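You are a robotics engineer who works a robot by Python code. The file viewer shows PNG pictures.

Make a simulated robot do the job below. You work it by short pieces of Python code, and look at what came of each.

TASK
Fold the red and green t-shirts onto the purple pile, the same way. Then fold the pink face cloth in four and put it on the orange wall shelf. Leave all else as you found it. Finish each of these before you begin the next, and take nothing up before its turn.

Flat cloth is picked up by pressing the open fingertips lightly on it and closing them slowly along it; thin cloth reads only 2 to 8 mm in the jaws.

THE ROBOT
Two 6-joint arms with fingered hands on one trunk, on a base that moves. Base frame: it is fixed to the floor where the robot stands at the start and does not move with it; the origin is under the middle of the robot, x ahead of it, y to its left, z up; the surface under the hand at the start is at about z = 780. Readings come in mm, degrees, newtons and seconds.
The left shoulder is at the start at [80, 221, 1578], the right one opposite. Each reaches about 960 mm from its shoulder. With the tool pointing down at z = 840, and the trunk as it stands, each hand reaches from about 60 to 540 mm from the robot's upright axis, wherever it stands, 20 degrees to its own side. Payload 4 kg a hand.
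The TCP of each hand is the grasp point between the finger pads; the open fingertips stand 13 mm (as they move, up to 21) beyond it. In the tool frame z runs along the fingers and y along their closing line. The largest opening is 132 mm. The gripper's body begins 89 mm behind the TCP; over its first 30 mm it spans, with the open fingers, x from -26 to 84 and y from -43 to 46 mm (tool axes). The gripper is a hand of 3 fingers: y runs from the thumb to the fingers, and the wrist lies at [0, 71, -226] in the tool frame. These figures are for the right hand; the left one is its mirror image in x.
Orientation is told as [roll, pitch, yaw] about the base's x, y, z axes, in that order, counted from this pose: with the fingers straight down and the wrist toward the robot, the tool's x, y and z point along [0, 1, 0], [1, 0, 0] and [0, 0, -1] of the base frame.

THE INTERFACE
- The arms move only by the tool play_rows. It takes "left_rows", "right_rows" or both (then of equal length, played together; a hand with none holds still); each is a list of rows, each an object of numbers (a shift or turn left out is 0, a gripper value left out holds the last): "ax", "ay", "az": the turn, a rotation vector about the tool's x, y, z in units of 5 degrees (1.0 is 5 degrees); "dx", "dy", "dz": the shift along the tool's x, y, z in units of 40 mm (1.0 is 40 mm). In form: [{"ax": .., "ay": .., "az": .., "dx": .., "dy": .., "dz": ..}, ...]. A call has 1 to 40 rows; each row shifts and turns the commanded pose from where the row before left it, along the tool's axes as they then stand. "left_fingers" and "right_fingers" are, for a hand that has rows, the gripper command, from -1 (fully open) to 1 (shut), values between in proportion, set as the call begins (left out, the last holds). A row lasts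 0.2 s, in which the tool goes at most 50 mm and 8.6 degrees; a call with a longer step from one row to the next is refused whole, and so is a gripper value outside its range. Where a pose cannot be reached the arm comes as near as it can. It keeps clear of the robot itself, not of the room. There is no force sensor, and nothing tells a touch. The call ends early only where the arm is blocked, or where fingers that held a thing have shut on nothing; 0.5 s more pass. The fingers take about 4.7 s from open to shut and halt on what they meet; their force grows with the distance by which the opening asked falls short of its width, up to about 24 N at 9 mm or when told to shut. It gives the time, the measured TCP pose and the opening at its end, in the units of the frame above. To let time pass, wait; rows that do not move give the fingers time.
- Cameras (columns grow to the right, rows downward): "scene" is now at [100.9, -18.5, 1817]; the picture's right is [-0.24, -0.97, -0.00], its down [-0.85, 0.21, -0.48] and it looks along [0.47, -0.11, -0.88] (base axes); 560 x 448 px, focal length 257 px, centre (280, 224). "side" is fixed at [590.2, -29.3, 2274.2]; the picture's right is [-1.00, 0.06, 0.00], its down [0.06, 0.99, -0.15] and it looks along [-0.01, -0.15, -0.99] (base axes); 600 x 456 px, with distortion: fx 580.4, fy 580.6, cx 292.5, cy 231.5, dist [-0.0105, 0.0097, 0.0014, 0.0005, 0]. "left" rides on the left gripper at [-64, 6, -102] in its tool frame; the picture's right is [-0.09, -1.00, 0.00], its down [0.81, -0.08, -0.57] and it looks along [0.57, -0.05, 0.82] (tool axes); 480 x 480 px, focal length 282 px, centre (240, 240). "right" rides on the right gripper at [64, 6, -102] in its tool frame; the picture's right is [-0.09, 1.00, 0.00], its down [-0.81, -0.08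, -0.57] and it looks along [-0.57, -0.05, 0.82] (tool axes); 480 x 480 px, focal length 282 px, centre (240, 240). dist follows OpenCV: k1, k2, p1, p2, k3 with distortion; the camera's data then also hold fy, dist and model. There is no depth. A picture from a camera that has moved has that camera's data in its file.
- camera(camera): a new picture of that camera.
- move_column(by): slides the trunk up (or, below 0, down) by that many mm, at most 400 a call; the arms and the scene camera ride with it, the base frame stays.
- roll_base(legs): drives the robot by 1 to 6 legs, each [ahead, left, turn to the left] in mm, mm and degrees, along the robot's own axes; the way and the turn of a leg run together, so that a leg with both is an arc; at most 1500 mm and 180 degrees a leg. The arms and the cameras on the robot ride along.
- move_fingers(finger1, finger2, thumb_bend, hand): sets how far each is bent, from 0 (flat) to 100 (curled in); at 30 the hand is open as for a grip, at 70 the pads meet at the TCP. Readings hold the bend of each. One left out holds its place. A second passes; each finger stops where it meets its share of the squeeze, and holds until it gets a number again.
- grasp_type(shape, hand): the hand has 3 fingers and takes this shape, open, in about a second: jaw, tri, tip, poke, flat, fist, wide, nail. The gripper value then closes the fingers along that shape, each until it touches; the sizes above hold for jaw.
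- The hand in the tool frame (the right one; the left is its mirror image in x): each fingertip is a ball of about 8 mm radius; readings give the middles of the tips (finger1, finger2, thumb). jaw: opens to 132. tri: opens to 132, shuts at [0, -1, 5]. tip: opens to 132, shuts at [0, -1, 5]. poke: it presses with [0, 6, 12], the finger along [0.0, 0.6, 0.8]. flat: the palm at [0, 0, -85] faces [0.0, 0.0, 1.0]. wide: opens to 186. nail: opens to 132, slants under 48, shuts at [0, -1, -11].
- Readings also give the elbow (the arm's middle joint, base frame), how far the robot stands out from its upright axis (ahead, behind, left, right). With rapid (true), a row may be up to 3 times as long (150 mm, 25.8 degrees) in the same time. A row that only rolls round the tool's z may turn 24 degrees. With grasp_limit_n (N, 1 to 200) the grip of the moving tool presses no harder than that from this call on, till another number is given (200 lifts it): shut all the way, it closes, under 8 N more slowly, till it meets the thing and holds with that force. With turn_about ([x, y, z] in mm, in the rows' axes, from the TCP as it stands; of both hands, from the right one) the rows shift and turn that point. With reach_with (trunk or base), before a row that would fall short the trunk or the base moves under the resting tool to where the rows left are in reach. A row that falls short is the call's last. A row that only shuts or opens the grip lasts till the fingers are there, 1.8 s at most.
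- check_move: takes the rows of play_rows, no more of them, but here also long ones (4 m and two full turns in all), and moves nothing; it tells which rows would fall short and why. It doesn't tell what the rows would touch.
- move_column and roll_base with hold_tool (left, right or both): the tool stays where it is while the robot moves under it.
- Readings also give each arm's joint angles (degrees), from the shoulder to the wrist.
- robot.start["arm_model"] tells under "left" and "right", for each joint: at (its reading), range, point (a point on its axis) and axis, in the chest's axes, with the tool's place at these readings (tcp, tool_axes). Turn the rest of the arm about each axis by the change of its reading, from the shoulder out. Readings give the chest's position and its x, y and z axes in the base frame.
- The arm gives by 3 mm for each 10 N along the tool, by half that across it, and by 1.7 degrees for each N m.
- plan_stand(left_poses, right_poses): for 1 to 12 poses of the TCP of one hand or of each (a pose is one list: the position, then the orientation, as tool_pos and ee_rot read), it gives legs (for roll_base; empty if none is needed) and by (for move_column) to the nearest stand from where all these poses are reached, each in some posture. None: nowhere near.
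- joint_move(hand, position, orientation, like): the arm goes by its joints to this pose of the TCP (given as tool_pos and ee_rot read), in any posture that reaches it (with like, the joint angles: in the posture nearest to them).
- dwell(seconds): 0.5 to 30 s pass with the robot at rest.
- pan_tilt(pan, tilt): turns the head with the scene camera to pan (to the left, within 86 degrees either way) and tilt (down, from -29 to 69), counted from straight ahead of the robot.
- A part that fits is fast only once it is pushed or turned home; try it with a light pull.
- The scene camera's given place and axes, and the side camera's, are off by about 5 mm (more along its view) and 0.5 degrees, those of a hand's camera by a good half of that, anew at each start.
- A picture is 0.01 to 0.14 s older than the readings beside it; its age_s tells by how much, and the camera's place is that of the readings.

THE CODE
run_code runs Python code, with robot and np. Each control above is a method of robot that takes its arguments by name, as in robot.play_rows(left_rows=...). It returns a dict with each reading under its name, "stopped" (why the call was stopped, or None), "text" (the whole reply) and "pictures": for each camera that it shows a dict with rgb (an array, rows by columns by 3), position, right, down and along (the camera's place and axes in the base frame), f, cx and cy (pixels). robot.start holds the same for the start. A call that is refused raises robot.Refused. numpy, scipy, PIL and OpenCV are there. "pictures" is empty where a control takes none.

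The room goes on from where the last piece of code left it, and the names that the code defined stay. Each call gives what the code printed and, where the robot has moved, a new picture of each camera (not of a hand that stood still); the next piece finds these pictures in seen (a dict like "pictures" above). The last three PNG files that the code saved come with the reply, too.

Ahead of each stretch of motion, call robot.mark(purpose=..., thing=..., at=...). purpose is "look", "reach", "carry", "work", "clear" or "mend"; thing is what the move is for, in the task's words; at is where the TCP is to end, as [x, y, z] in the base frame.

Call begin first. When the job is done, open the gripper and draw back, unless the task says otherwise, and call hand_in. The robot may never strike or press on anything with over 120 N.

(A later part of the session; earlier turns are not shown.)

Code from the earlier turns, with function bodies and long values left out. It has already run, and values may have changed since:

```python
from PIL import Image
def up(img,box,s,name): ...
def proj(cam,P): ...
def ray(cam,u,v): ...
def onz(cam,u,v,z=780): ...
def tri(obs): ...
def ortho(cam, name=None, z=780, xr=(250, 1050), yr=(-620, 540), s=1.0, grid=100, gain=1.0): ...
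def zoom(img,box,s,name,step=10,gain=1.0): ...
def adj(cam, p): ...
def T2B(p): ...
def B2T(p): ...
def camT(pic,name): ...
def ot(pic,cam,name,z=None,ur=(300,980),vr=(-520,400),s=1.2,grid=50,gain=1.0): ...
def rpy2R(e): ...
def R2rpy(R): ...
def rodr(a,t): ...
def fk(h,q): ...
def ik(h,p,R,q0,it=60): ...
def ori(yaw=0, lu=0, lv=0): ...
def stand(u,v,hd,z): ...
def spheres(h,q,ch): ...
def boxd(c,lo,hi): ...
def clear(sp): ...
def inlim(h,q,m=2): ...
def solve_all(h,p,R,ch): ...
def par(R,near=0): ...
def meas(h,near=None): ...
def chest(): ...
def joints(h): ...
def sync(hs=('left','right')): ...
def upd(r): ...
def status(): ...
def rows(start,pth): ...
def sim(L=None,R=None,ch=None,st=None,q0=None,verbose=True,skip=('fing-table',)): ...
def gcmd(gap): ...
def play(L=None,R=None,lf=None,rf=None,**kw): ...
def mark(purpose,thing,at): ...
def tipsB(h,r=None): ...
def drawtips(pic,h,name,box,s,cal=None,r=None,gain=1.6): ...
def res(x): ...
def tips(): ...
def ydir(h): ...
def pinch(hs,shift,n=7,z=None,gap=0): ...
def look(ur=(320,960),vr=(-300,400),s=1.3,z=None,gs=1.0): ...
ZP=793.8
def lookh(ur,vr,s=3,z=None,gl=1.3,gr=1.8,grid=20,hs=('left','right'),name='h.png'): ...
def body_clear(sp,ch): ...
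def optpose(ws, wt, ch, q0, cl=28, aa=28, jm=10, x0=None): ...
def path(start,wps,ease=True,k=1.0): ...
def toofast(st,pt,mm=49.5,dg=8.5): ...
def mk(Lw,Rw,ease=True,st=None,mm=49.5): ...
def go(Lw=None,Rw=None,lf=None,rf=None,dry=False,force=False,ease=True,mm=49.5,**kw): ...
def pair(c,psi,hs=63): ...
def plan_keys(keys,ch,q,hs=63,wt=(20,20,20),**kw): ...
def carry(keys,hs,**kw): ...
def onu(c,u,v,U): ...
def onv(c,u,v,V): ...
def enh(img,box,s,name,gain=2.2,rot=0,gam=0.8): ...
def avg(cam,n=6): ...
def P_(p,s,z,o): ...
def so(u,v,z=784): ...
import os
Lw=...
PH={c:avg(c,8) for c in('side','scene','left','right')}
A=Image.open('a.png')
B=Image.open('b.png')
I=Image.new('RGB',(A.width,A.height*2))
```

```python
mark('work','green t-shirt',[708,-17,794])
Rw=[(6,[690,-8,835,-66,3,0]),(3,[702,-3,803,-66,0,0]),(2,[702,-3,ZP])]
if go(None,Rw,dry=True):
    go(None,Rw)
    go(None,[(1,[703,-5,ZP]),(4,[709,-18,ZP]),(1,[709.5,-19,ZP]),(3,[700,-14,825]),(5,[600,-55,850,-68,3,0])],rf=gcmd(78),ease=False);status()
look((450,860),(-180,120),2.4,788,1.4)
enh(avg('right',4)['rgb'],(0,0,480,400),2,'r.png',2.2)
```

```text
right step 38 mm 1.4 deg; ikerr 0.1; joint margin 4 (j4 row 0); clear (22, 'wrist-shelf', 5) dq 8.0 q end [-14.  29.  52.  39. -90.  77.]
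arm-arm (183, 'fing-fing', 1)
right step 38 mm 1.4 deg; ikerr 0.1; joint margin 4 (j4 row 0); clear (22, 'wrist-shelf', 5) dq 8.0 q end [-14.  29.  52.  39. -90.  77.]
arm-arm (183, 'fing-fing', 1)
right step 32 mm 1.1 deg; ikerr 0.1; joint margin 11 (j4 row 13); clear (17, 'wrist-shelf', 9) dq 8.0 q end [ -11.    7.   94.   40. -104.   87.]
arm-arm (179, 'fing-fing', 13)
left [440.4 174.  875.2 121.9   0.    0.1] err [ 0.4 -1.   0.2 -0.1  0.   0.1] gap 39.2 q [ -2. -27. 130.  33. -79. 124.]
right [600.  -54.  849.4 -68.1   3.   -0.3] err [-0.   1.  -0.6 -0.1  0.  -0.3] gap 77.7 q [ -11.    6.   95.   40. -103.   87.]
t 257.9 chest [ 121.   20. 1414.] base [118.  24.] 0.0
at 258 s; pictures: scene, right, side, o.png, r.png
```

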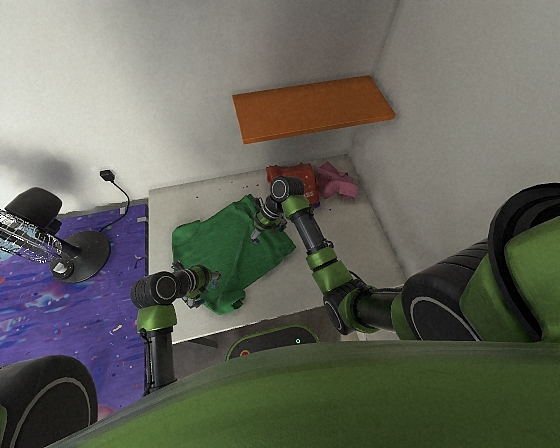

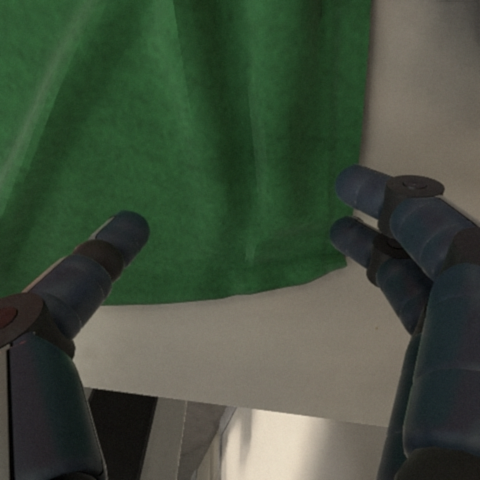

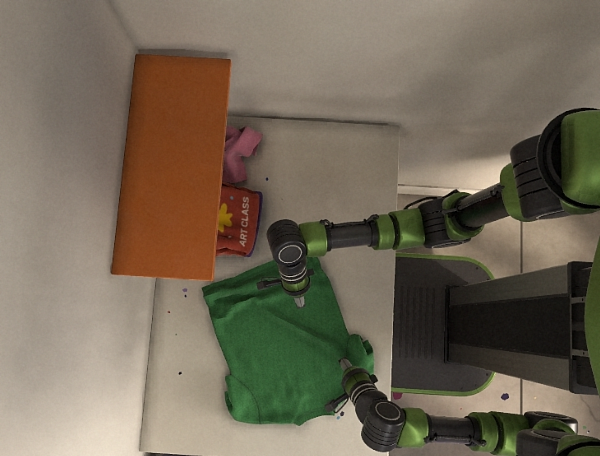

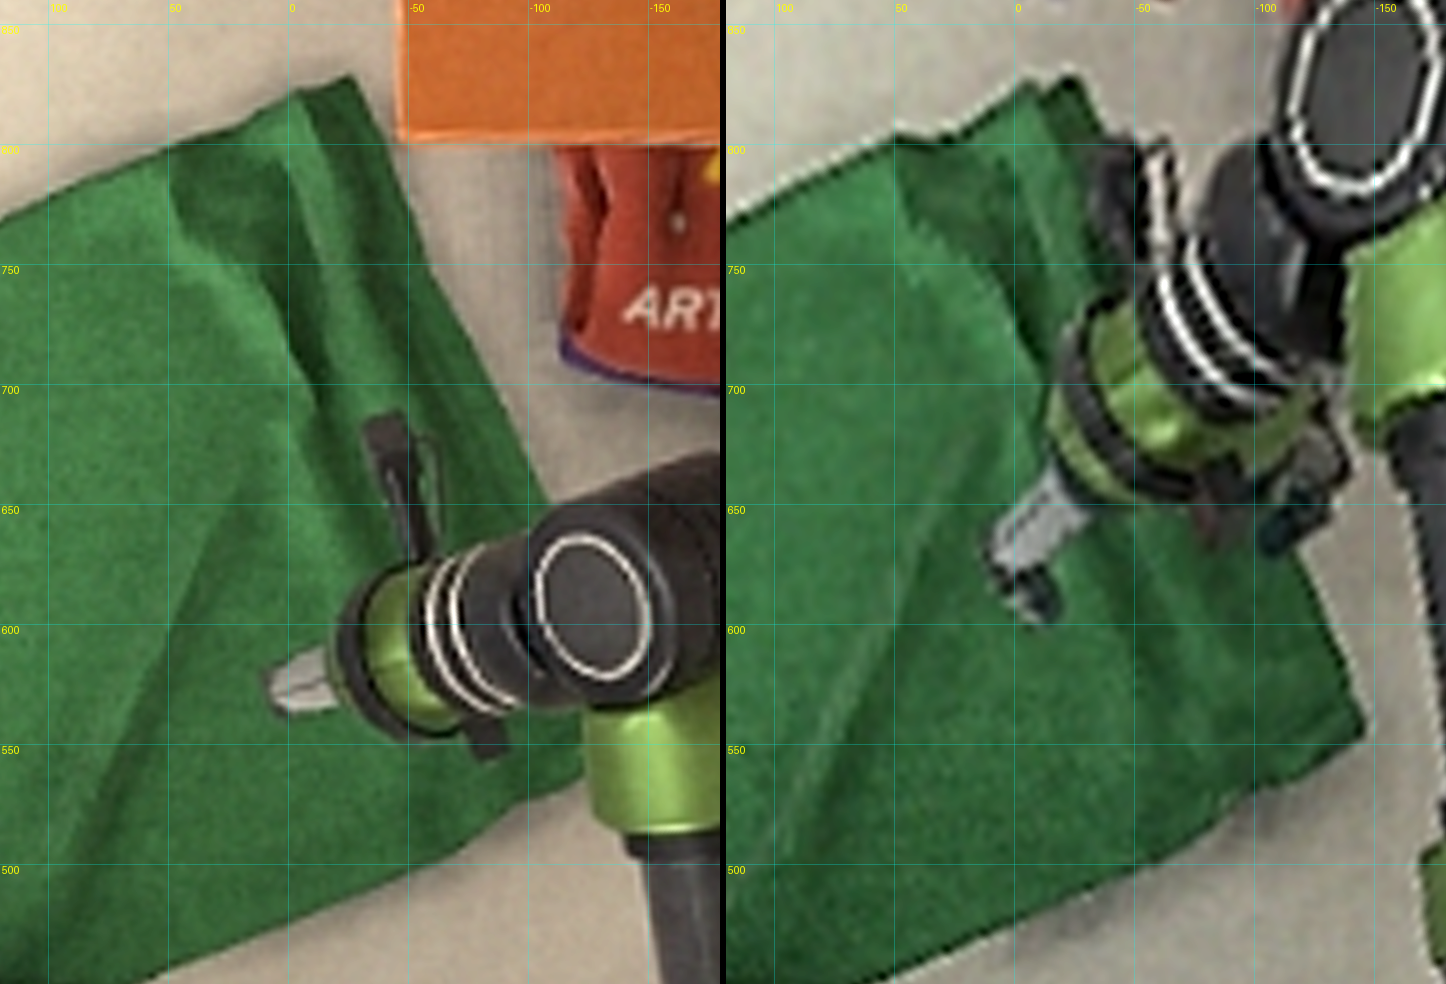

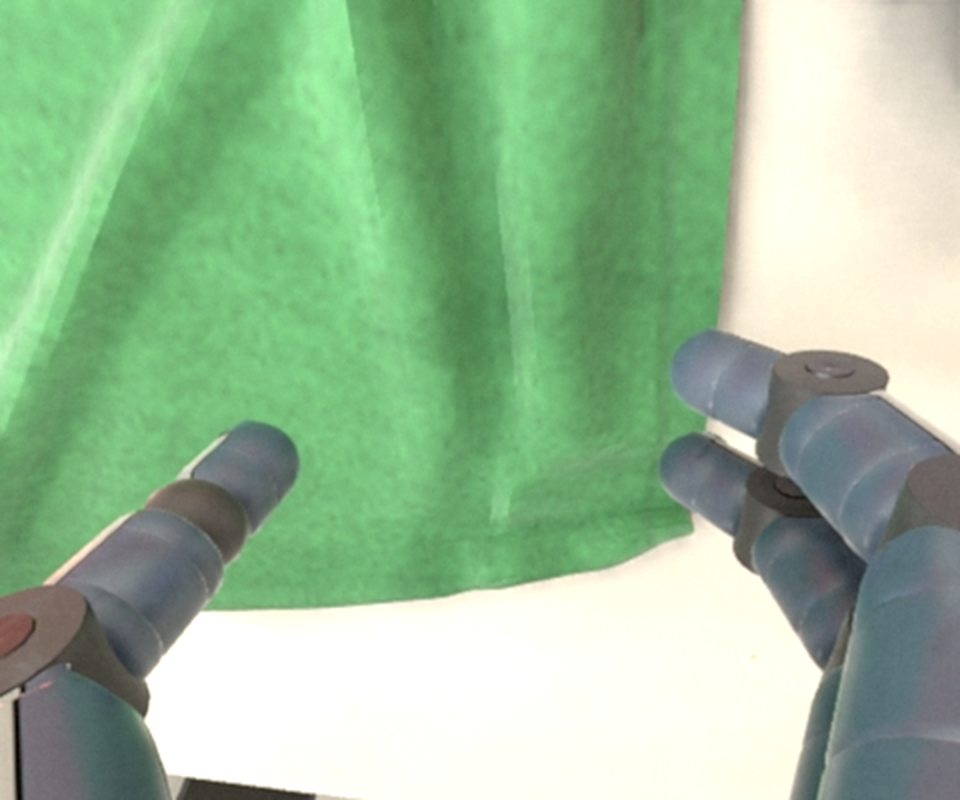

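```python
PH={c:avg(c,6) for c in('side','scene','left','right')}
ot(PH['side'],'side','a.png',786,(340,860),(-180,340),1.8,50,gain=1.5)
ot(PH['scene'],'scene','b.png',786,(340,860),(-180,340),1.8,50,gain=1.6)
A=Image.open('a.png');B=Image.open('b.png');I=Image.new('RGB',(A.width*2,A.height));I.paste(A,(0,0));I.paste(B,(A.width,0));os.remove('a.png');os.remove('b.png');I.save('o.png')
ot(PH['left'],'left','h.png',792,(340,520),(30,300),4,20,gain=1.9)
ot(PH['right'],'right','r.png',786,(460,660),(-170,40),4,20,gain=2.2)
```

```text
at 258 s; pictures: o.png, h.png, r.png
```

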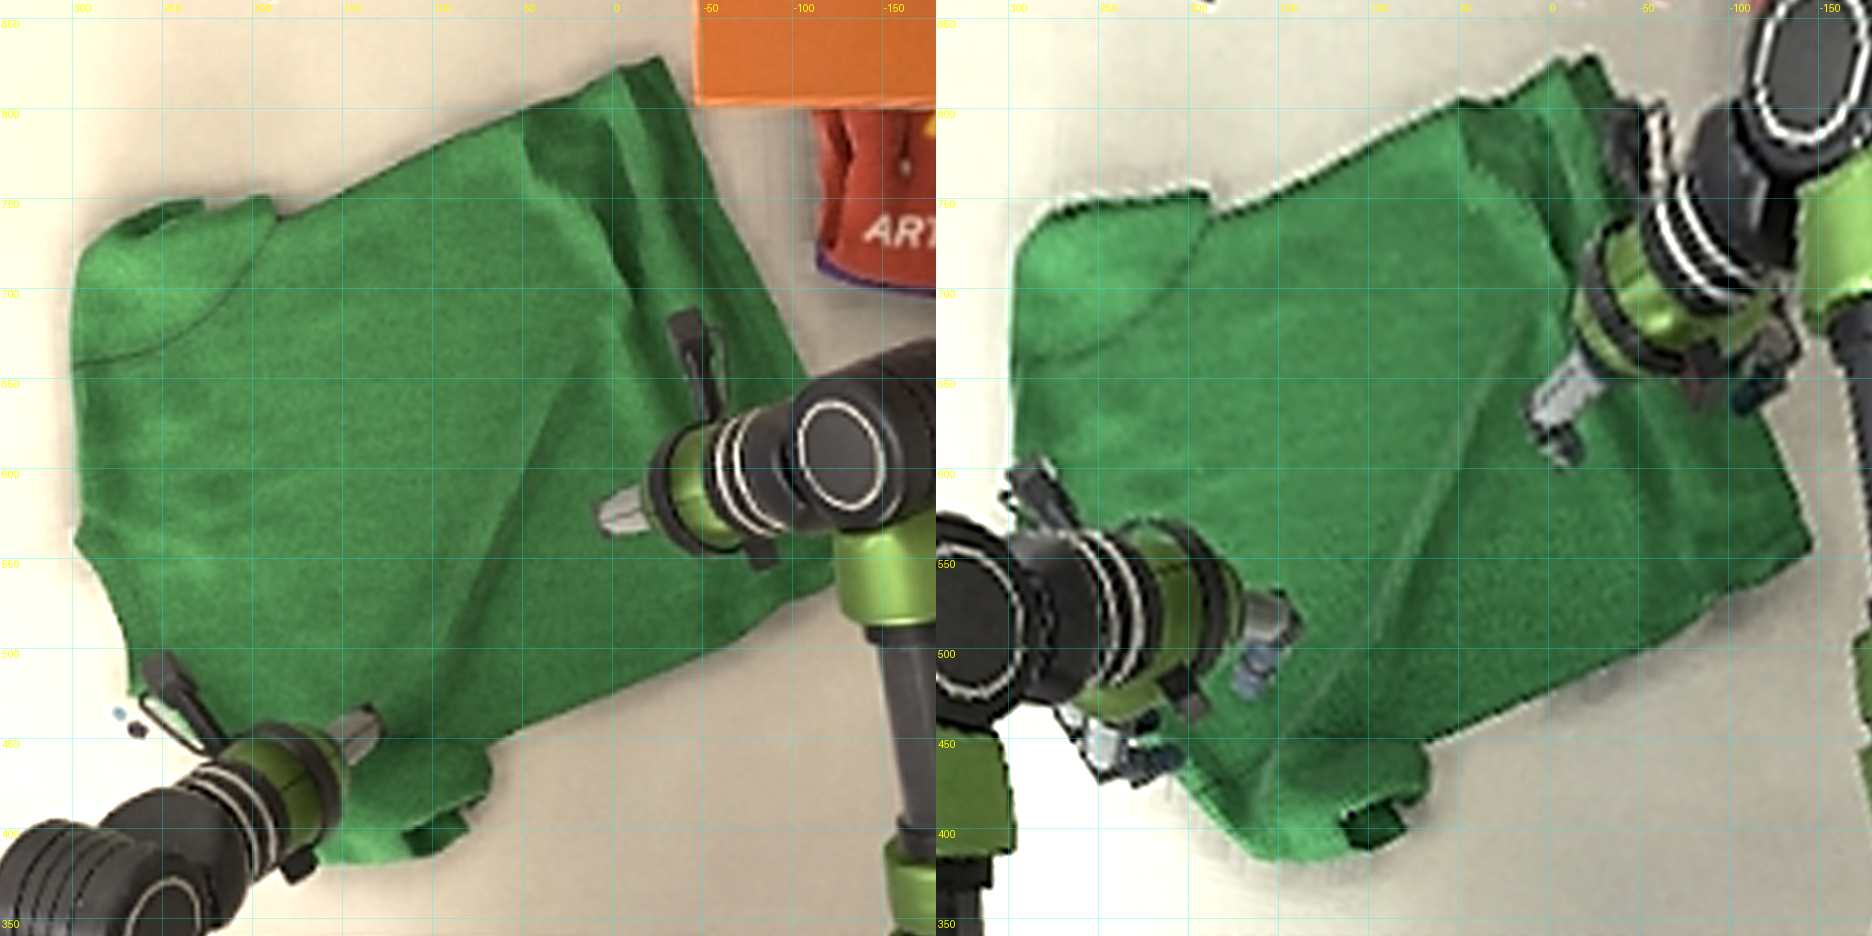

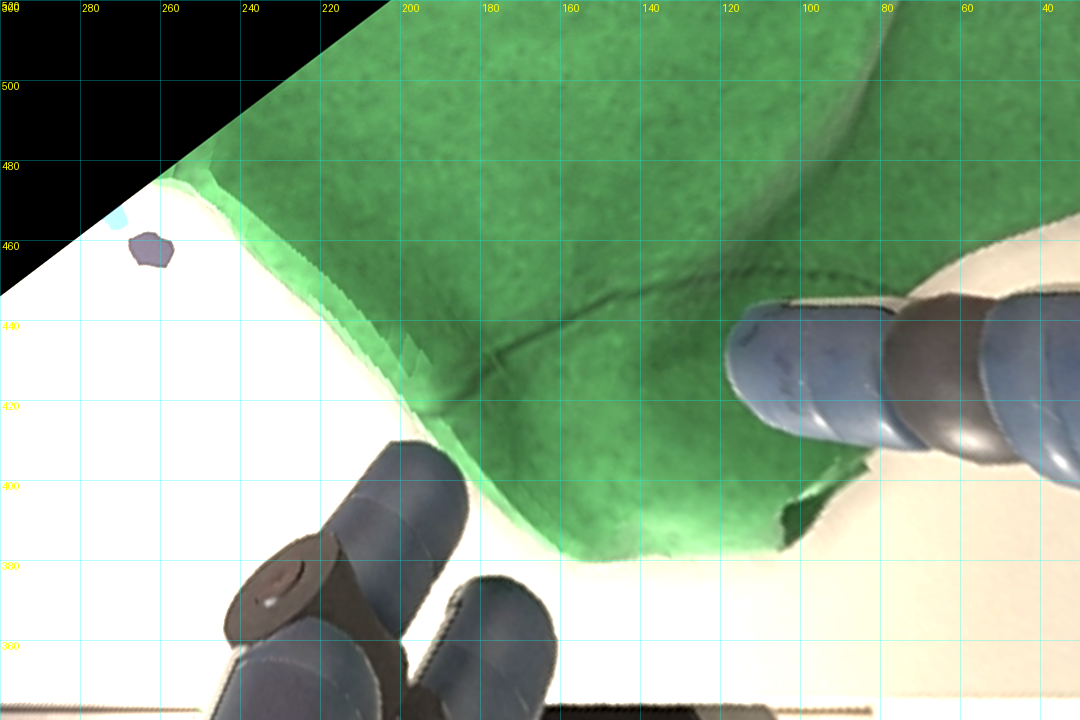

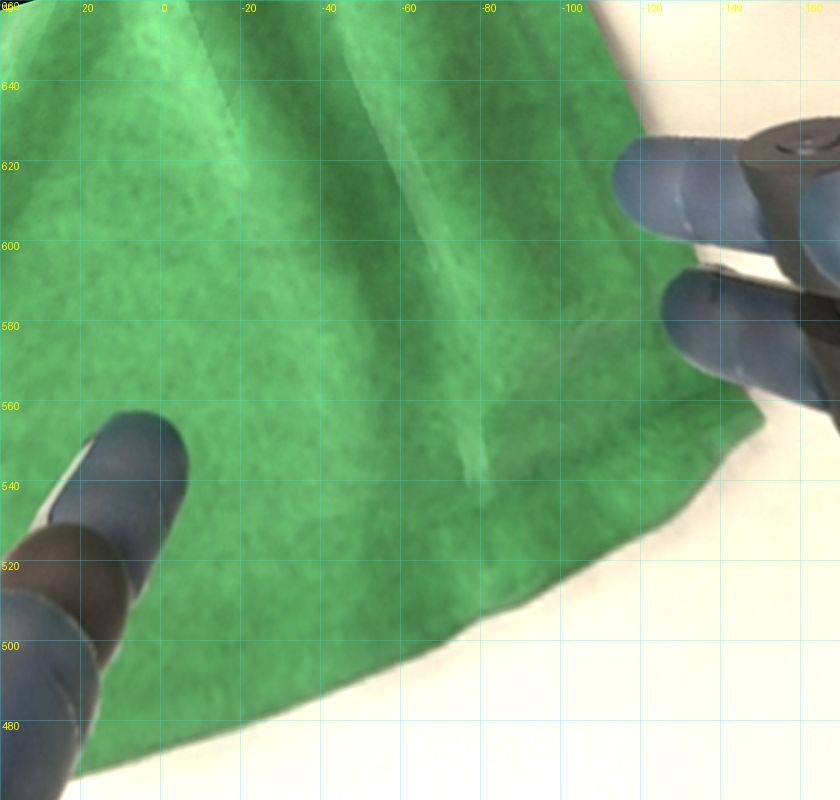

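```python
GH=np.array([692,-88.5]);Ga=np.array([-.428,.904]);Gl=np.array([.904,.428])
def GP(ax,lat,z,yaw=None,lean=0,la=0):
    p=GH+ax*Ga+lat*Gl;ln=lean*Gl+la*Ga
    return [p[0],p[1],z,yaw,ln[0],ln[1]]
Lw=[(5,[406,148,825,122,0,0]),(3,[404,146,800]),(1,[404,146,795])]
Rw=[(5,GP(33,-143,822,-68)),(3,GP(32,-145,800,-68)),(1,GP(32,-145,ZP,-68))]
FL=[(3,GP(322,-142,835,122,-5)),(3,GP(322,-110,860,122,-10))];FR=[(3,GP(46,-130,826,-70,-4)),(3,GP(46,-104,845,-72,-8))]
if go(Lw,Rw,dry=True):
    mark('reach','green t-shirt',[404,146,795]);go(Lw,Rw,lf=gcmd(39),rf=gcmd(33));status()
    pinch(['left','right'],{'left':-12,'right':-13},n=8,z={'left':795,'right':ZP});status();tips()
    mark('work','green t-shirt',GP(322,-6,815))
    go(FL,FR);status();tips()
enh(avg('left',3)['rgb'],(0,60,480,400),2,'l.png',2.0)
enh(avg('right',3)['rgb'],(0,0,480,400),2,'r.png',2.3)
```

```text
left step 18 mm 0.0 deg; ikerr 0.1; joint margin 18 (j2 row 0); clear (74, 'palm-table', 8) dq 4.0 q end [-12. -32. 119.  32. -61. 125.]
right step 25 mm 0.9 deg; ikerr 0.2; joint margin 6 (j4 row 4); clear (73, 'palm-table', 8) dq 2.0 q end [  -2.   -1.   94.   39. -105.   76.]
arm-arm (181, 'fing-fing', 0)
left step 18 mm 0.0 deg; ikerr 0.1; joint margin 18 (j2 row 0); clear (74, 'palm-table', 8) dq 4.0 q end [-12. -32. 119.  32. -61. 125.]
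right step 25 mm 0.9 deg; ikerr 0.2; joint margin 6 (j4 row 4); clear (73, 'palm-table', 8) dq 2.0 q end [  -2.   -1.   94.   39. -105.   76.]
arm-arm (181, 'fing-fing', 0)
left [404.3 144.5 796.9 121.9   0.1  -0. ] err [ 0.3 -1.5  1.9 -0.1  0.1 -0. ] gap 39.6 q [-12. -32. 120.  32. -61. 125.]
right [ 547.5 -121.2  795.5  -68.1    0.4   -0.2] err [ 0.3  0.5  1.7 -0.1  0.4 -0.2] gap 33.7 q [  -2.   -1.   95.   39. -105.   77.]
t 260.1 chest [ 120.   20. 1415.] base [118.  24.] 0.0
left step 3 mm 0.0 deg; ikerr 0.1; joint margin 28 (j2 row 0); clear (74, 'palm-table', 0) dq 1.0 q end [-15. -30. 118.  30. -60. 128.]
right step 3 mm 0.0 deg; ikerr 0.0; joint margin 10 (j4 row 0); clear (73, 'palm-table', 0) dq 0.0 q end [  -4.   -1.   94.   39. -104.   78.]
arm-arm (177, 'fing-fing', 6)
left [410.8 134.6 797.5 122.   -0.1  -0.2] err [ 0.4 -1.3  2.5 -0.  -0.1 -0.2] gap 0.0 q [-15. -31. 119.  31. -60. 128.]
right [ 543.5 -108.9  795.5  -68.1    0.5   -0.1] err [ 1.2  0.7  1.7 -0.1  0.5 -0.1] gap 0.0 q [  -4.   -2.   96.   39. -104.   78.]
t 262.7 chest [ 120.   20. 1414.] base [118.  24.] 0.0
left [[-12.7, 5.5, 5.9], [12.3, 5.4, 5.4], [-0.7, -10.8, 3.9]] [71.0, 71.0, 69.0]
right [[11.2, 6.8, 5.1], [-12.3, 6.0, 4.9], [0.5, -6.5, 3.8]] [71.0, 71.0, 70.0]
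left step 18 mm 2.0 deg; ikerr 0.0; joint margin 25 (j2 row 3); clear (82, 'palm-table', 0) dq 6.0 q end [ -2. -19. 121.  36. -86. 131.]
right step 15 mm 1.8 deg; ikerr 0.1; joint margin 5 (j4 row 5); clear (79, 'palm-table', 0) dq 4.0 q end [  -7.    8.   91.   40. -110.   93.]
arm-arm (175, 'fing-fing', 2)
left [455.2 154.4 860.2 122.   -9.1  -4.1] err [ 0.4 -1.1  0.2  0.  -0.1  0.2] gap 0.0 q [ -2. -20. 122.  36. -86. 131.]
right [578.5 -90.6 844.4 -72.   -7.1  -3.5] err [ 0.2  0.8 -0.6  0.   0.2 -0. ] gap 0.0 q [  -8.    8.   92.   40. -110.   93.]
t 265.2 chest [ 121.   20. 1414.] base [118.  24.] 0.0
left [[-12.2, 5.2, 5.1], [12.0, 4.2, 5.5], [-0.7, -10.8, 3.9]] [71.0, 71.0, 69.0]
right [[11.9, 6.0, 4.3], [-12.3, 6.0, 4.9], [-0.6, -5.9, 4.2]] [71.0, 71.0, 70.0]
at 266 s; pictures: scene, right, left, side, l.png, r.png
```

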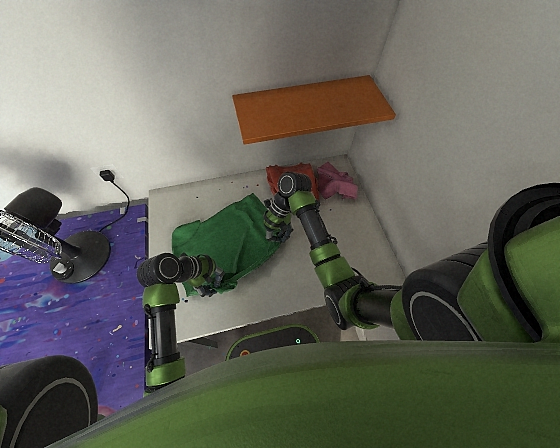

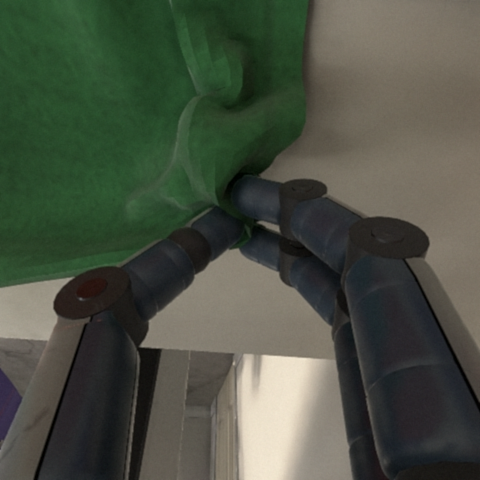

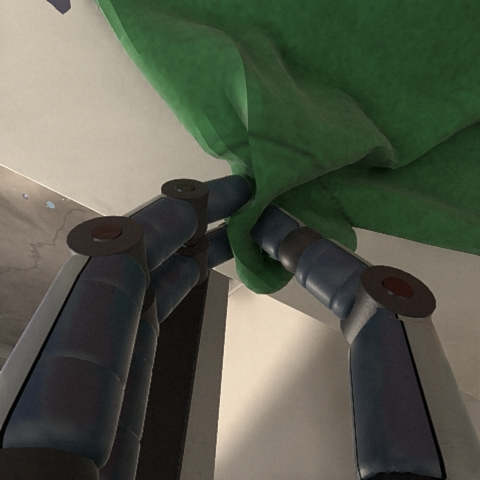

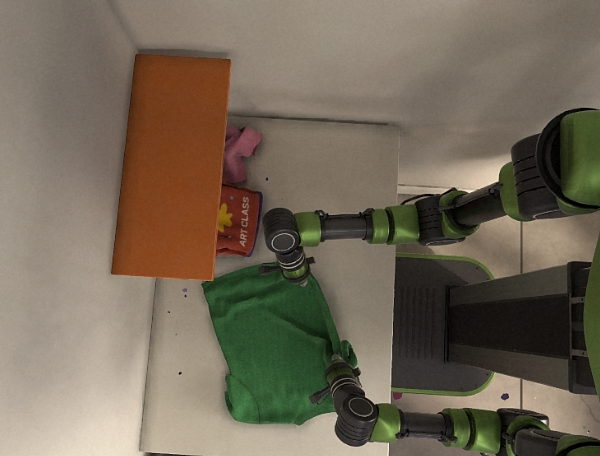

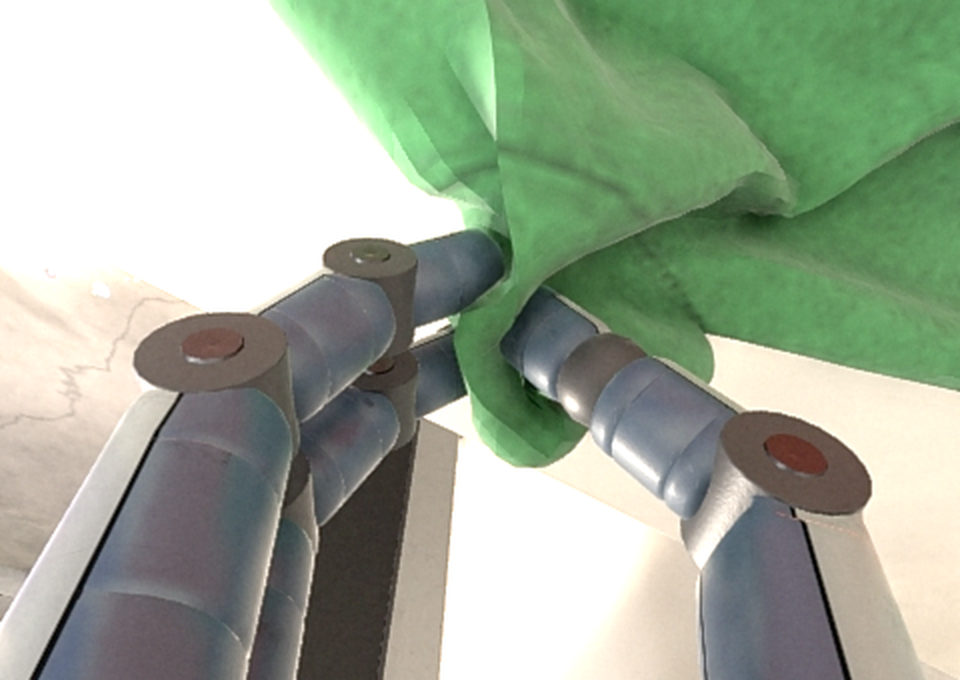

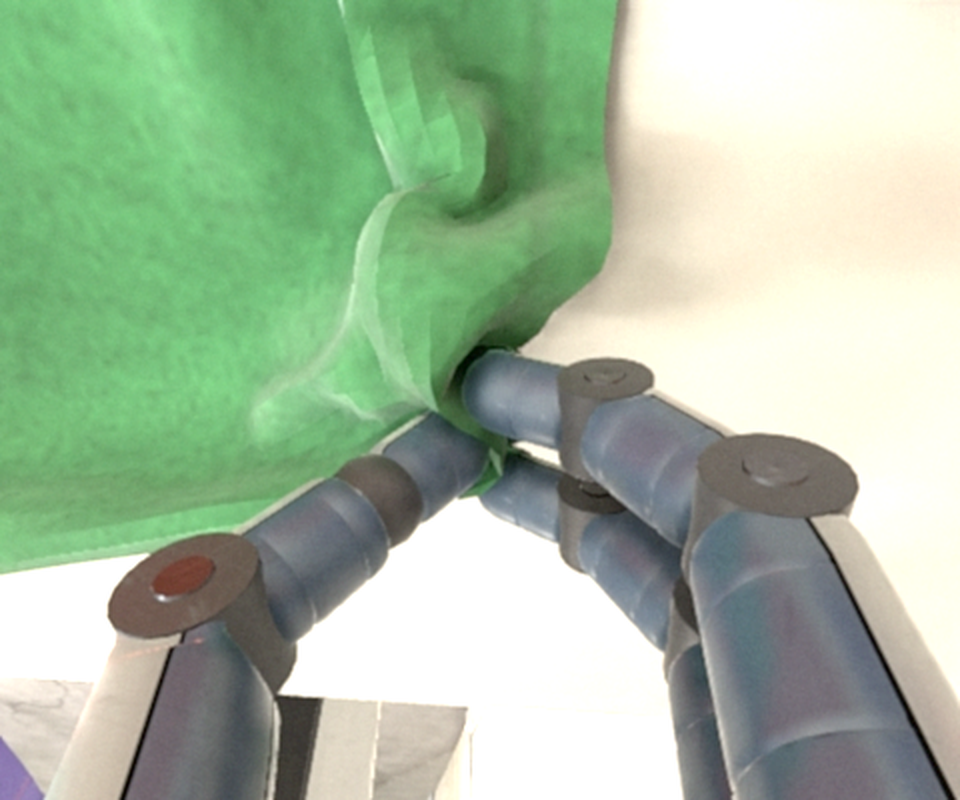

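```python
look((340,860),(-180,340),1.8,786,1.5)
for ln in(-30,-45,-60):
    for lat,z in((-70,870),(-10,815)):
        W,q,c,_=optpose({'left':GP(322,lat,z,122,ln),'right':GP(46,lat-8,z-10,-72,ln)},{'left':[0,0,0,10,10,10],'right':[0,0,0,10,10,10]},chest(),{h:joints(h) for h in('left','right')},jm=6,cl=15)
        print(ln,np.round(W['left']),np.round(W['right']),round(c,1),np.round(q['left']),np.round(q['right']))
```

```text
-30 [491. 173. 870. 122. -27. -13.] [602. -80. 860. -84. -17. -11.] 0.1 [   6.   -3.  105.   47. -103.  137.] [ -11.   17.   82.   35. -110.  110.]
-30 [545. 198. 815. 122. -27. -13.] [656. -55. 805. -72. -27. -13.] 0.0 [  9.   6.  85.  45. -98. 128.] [-12.  49.  14.  33. -94.  88.]
-45 [491. 173. 870. 123. -40. -19.] [602. -80. 860. -73. -45. -21.] 0.0 [   8.    3.   92.   53. -109.  143.] [ -12.   50.   12.   32. -109.  101.]
-45 [545. 198. 815. 122. -41. -19.] [656. -55. 805. -76. -27. -17.] 0.0 [  10.   14.   68.   50. -103.  131.] [-13.  49.  15.  31. -92.  94.]
-60 [491. 173. 870. 128. -47. -27.] [602. -80. 860. -74. -46. -24.] 1.3 [  11.    6.   84.   57. -109.  148.] [ -13.   52.    8.   30. -107.  102.]
-60 [545. 198. 815. 122. -53. -25.] [656. -55. 805. -80. -28. -19.] 0.0 [  11.   24.   47.   52. -106.  131.] [-14.  49.  15.  29. -90.  99.]
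at 270 s; pictures: o.png
```

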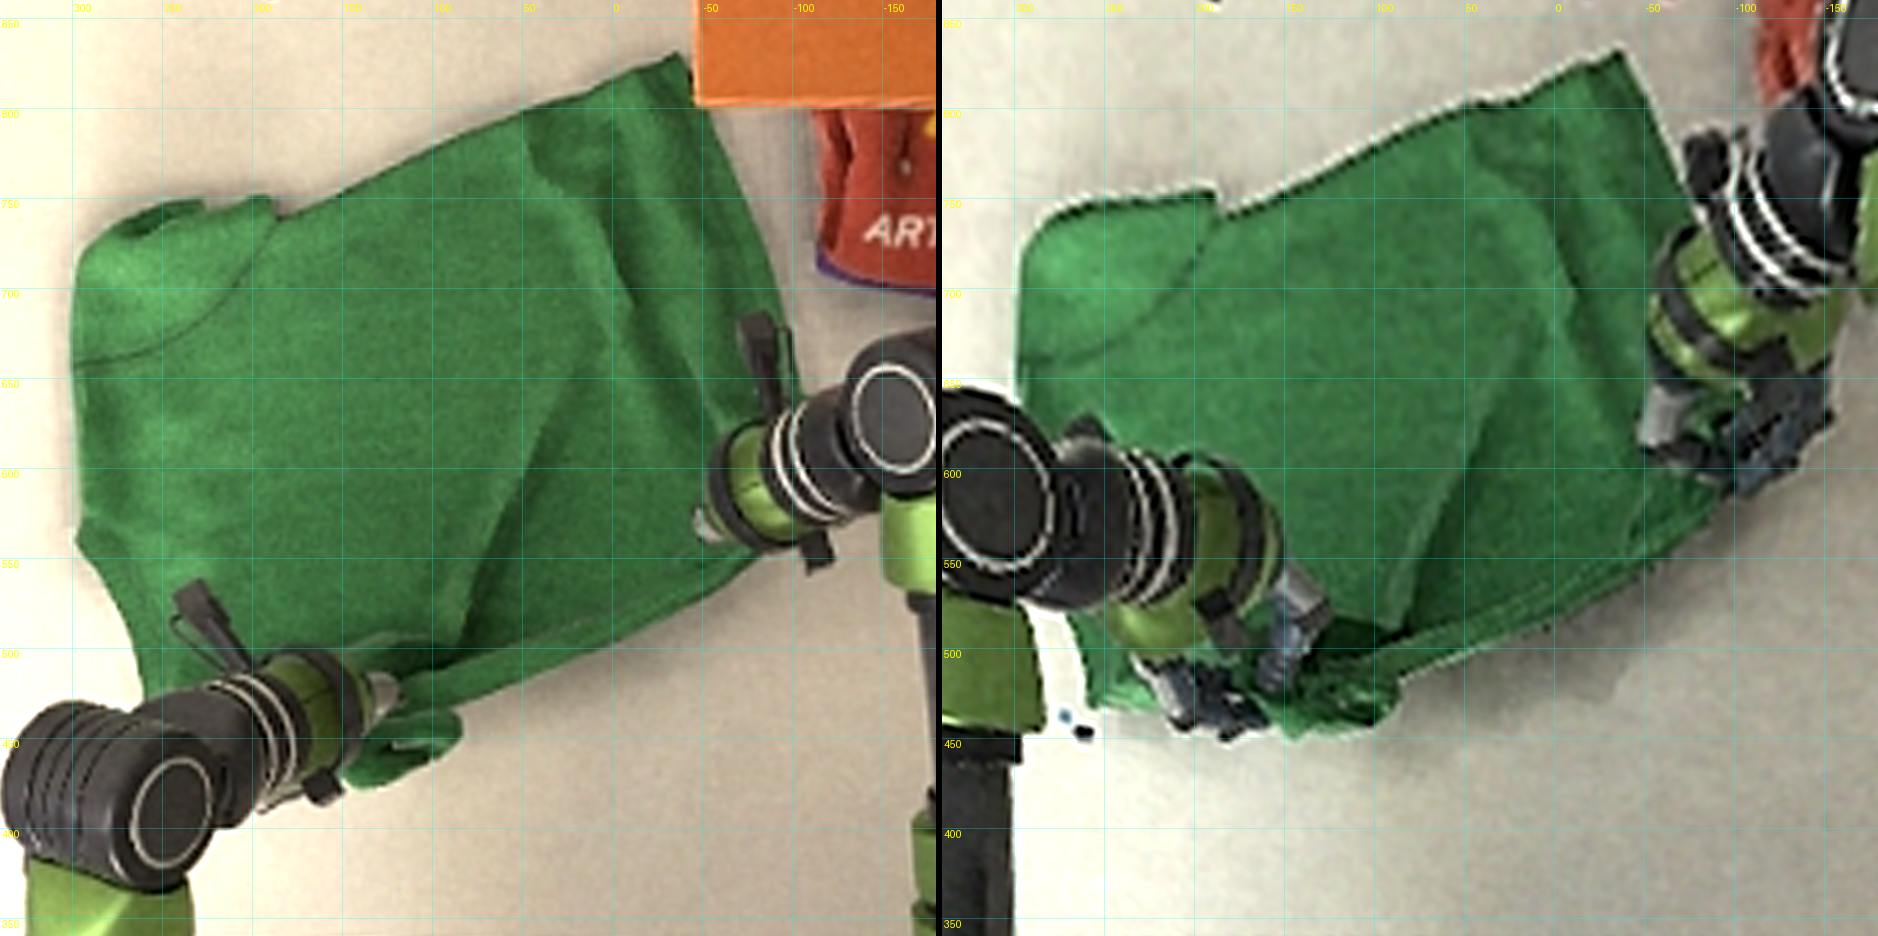

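```python
FL=[(3,GP(329,-80,876,122,-28)),(3,GP(331,-48,866,122,-42))];FR=[(3,GP(39,-82,860,-81,-17)),(3,GP(37,-54,851,-82,-24))]
if go(FL,FR,dry=True):go(FL,FR);status();tips()
look((340,860),(-180,340),1.8,786,1.5)
enh(avg('left',3)['rgb'],(0,0,480,480),2,'l.png',2.0)
enh(avg('right',3)['rgb'],(0,0,480,480),2,'r.png',2.3)
```

```text
left step 15 mm 7.5 deg; ikerr 0.0; joint margin 6 (j4 row 5); clear (102, 'cam-table', 5) dq 8.0 q end [  10.    5.   90.   51. -109.  139.]
right step 12 mm 5.6 deg; ikerr 0.0; joint margin 4 (j4 row 2); clear (9, 'wrist-shelf', 5) dq 7.0 q end [ -10.   24.   68.   36. -109.  107.]
arm-arm (178, 'fing-fing', 0)
left step 15 mm 7.5 deg; ikerr 0.0; joint margin 6 (j4 row 5); clear (102, 'cam-table', 5) dq 8.0 q end [  10.    5.   90.   51. -109.  139.]
right step 12 mm 5.6 deg; ikerr 0.0; joint margin 4 (j4 row 2); clear (9, 'wrist-shelf', 5) dq 7.0 q end [ -10.   24.   68.   36. -109.  107.]
arm-arm (178, 'fing-fing', 0)
left [506.8 188.7 865.8 122.1 -38.  -18.1] err [-0.2 -1.5 -0.2  0.1 -0.1 -0.1] gap 0.0 q [  10.    5.   91.   51. -109.  139.]
right [627.  -77.3 850.7 -82.3 -21.4 -10.2] err [-0.4  0.9 -0.3 -0.3  0.3  0. ] gap 0.0 q [ -10.   23.   70.   36. -109.  108.]
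t 275.6 chest [ 122.   20. 1414.] base [118.  24.] 0.0
left [[-11.6, 4.2, 4.4], [12.0, 4.2, 5.5], [0.2, -10.3, 4.0]] [71.0, 71.0, 69.0]
right [[11.8, 5.7, 4.3], [-12.3, 6.0, 4.9], [-0.6, -5.9, 4.2]] [71.0, 71.0, 70.0]
at 276 s; pictures: scene, right, left, side, o.png, l.png, r.png
```

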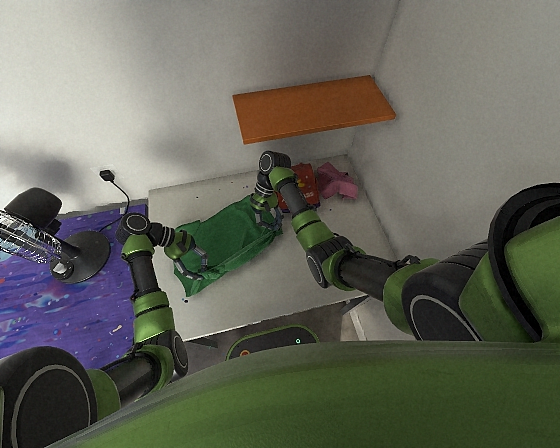

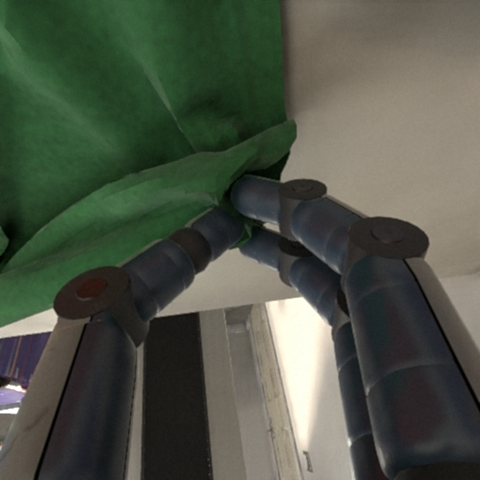

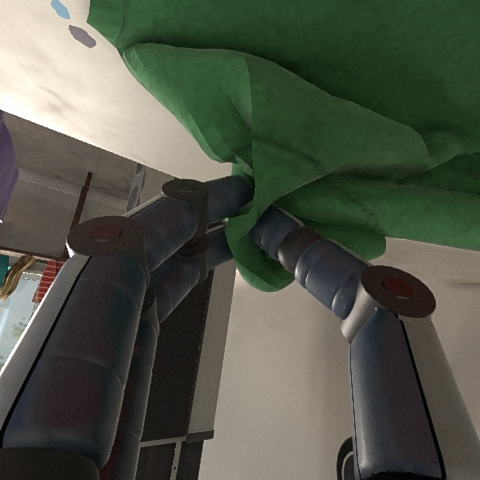

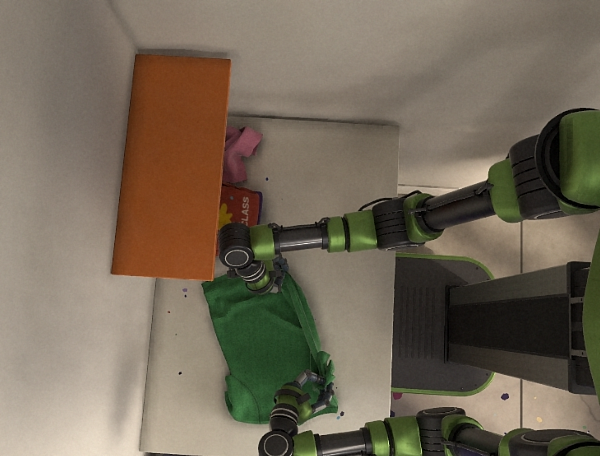

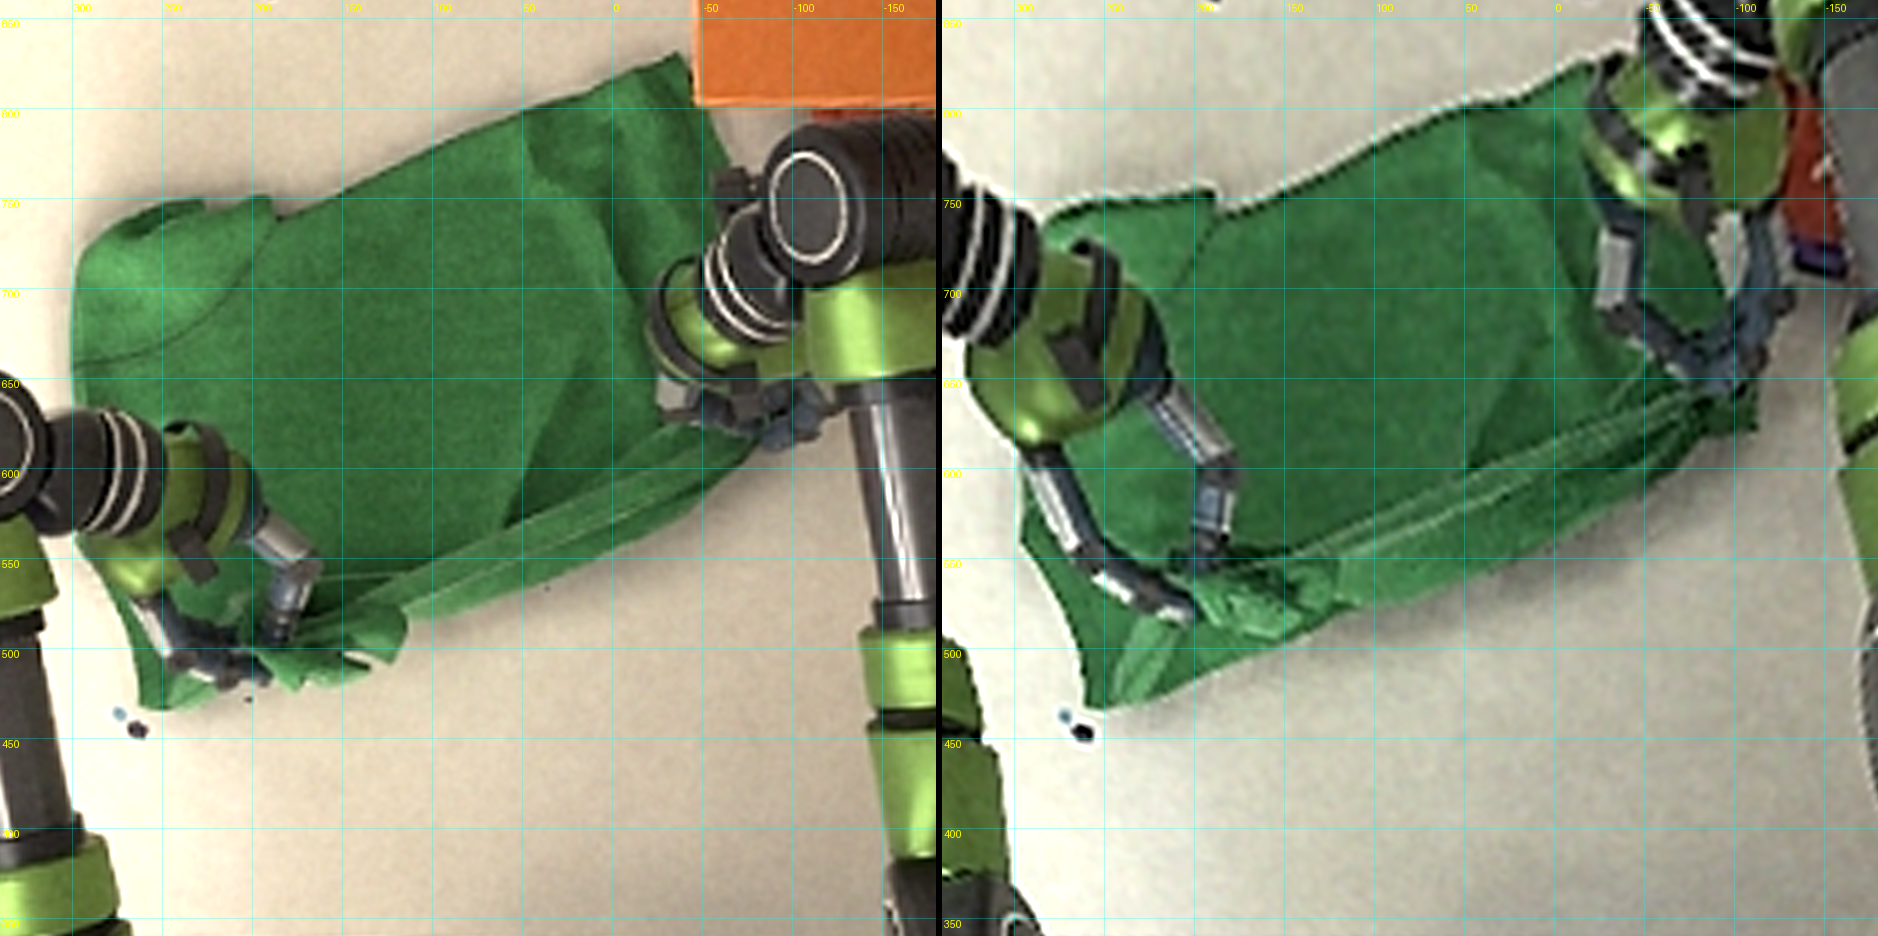

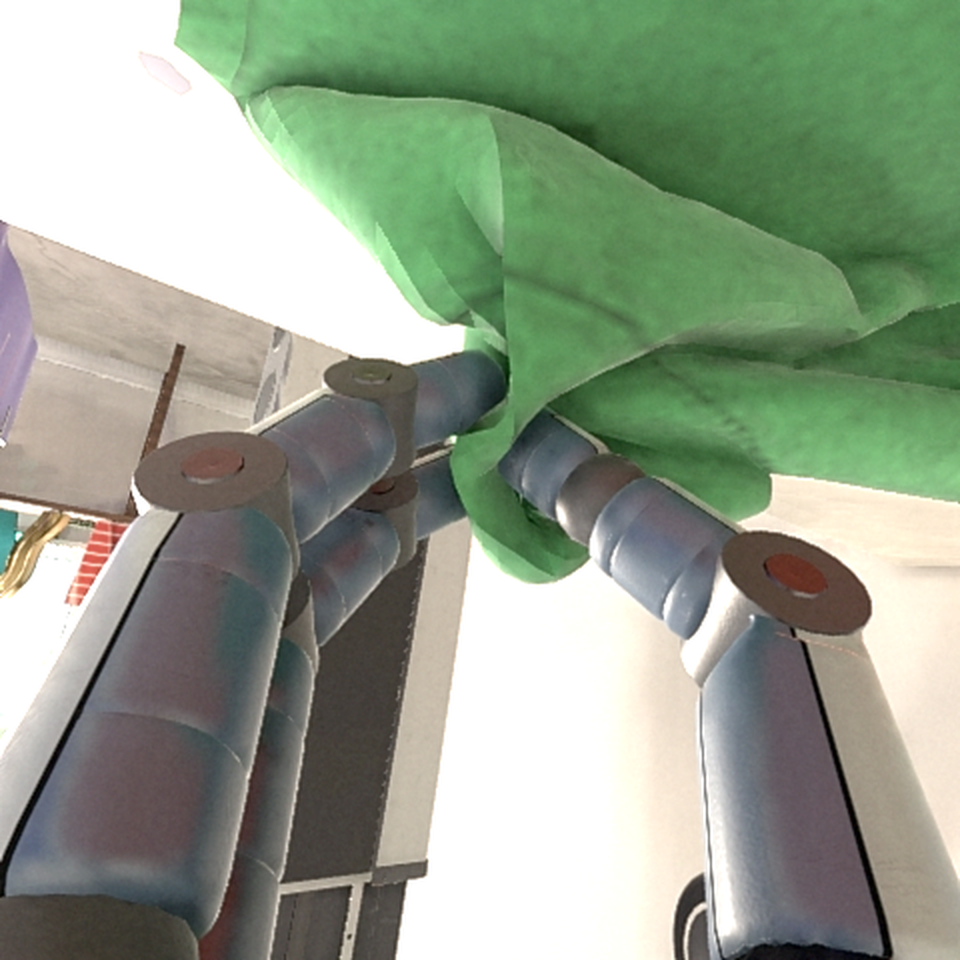

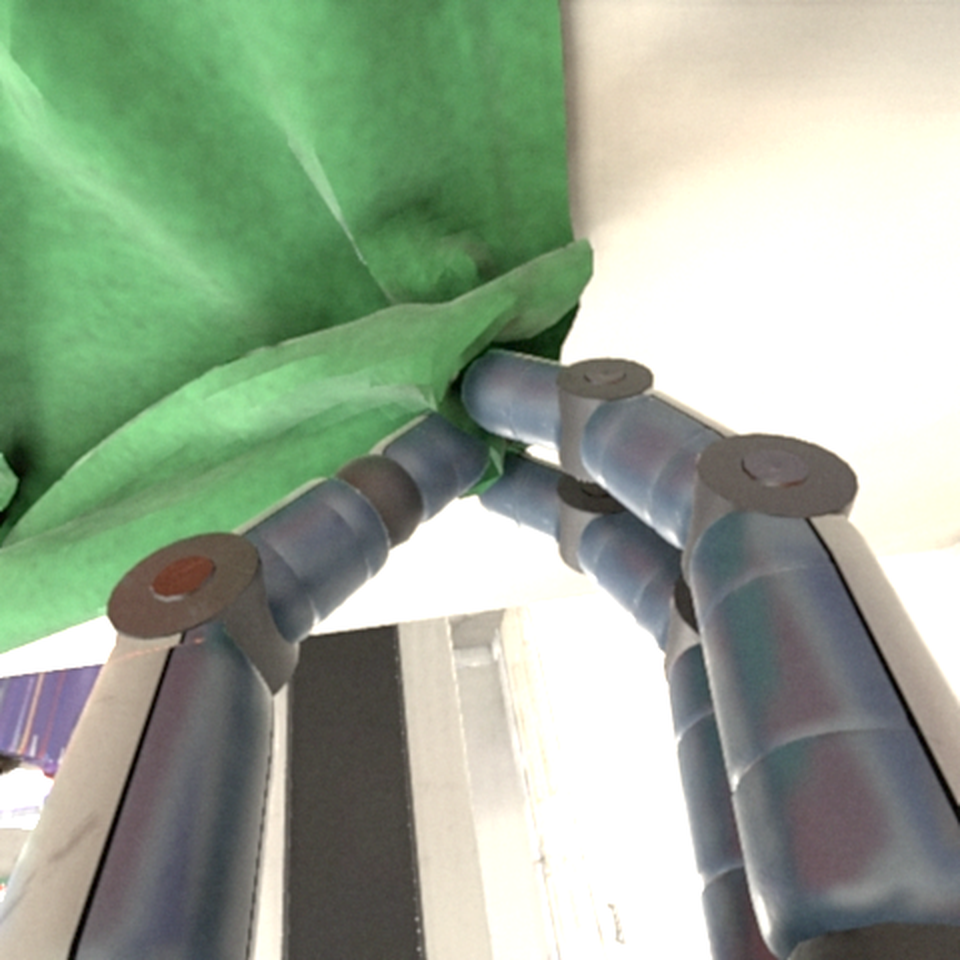

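```python
FL=[(3,GP(331,-20,842,122,-46)),(3,GP(331,-3,819,122,-48))];FR=[(3,GP(37,-30,829,-80,-27)),(3,GP(37,-13,809,-79,-27))]
if go(FL,FR,dry=True):go(FL,FR);status();tips()
look((340,860),(-180,340),1.8,786,1.5)
enh(avg('left',3)['rgb'],(0,0,480,480),2,'l.png',2.0)
enh(avg('right',3)['rgb'],(0,0,480,480),2,'r.png',2.3)
```

```text
left step 15 mm 1.7 deg; ikerr 0.1; joint margin 6 (j4 row 0); clear (42, 'cam-table', 5) dq 6.0 q end [  12.   17.   64.   50. -106.  131.]
right step 14 mm 1.7 deg; ikerr 0.0; joint margin 6 (j4 row 0); clear (10, 'wrist-shelf', 0) dq 7.0 q end [-11.  39.  35.  34. -98.  97.]
arm-arm (194, 'fing-fing', 0)
left step 15 mm 1.7 deg; ikerr 0.1; joint margin 6 (j4 row 0); clear (42, 'cam-table', 5) dq 6.0 q end [  12.   17.   64.   50. -106.  131.]
right step 14 mm 1.7 deg; ikerr 0.0; joint margin 6 (j4 row 0); clear (10, 'wrist-shelf', 0) dq 7.0 q end [-11.  39.  35.  34. -98.  97.]
arm-arm (194, 'fing-fing', 0)
left [547.9 208.7 817.7 121.9 -43.6 -20.5] err [ 0.3 -0.7 -1.3 -0.1 -0.2  0. ] gap 0.0 q [  12.   16.   65.   50. -106.  131.]
right [665.2 -59.6 808.1 -79.1 -24.2 -11.6] err [ 0.8  1.  -0.9 -0.1  0.2 -0.1] gap 0.0 q [-11.  38.  38.  34. -98.  98.]
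t 277.9 chest [ 124.   21. 1414.] base [118.  24.] 0.0
left [[-11.6, 4.2, 4.4], [12.0, 4.2, 5.5], [0.2, -10.3, 4.0]] [71.0, 71.0, 69.0]
right [[13.2, 5.1, 4.9], [-12.3, 6.0, 4.9], [-0.6, -5.9, 4.2]] [71.0, 71.0, 70.0]
at 278 s; pictures: scene, right, left, side, o.png, l.png, r.png
```

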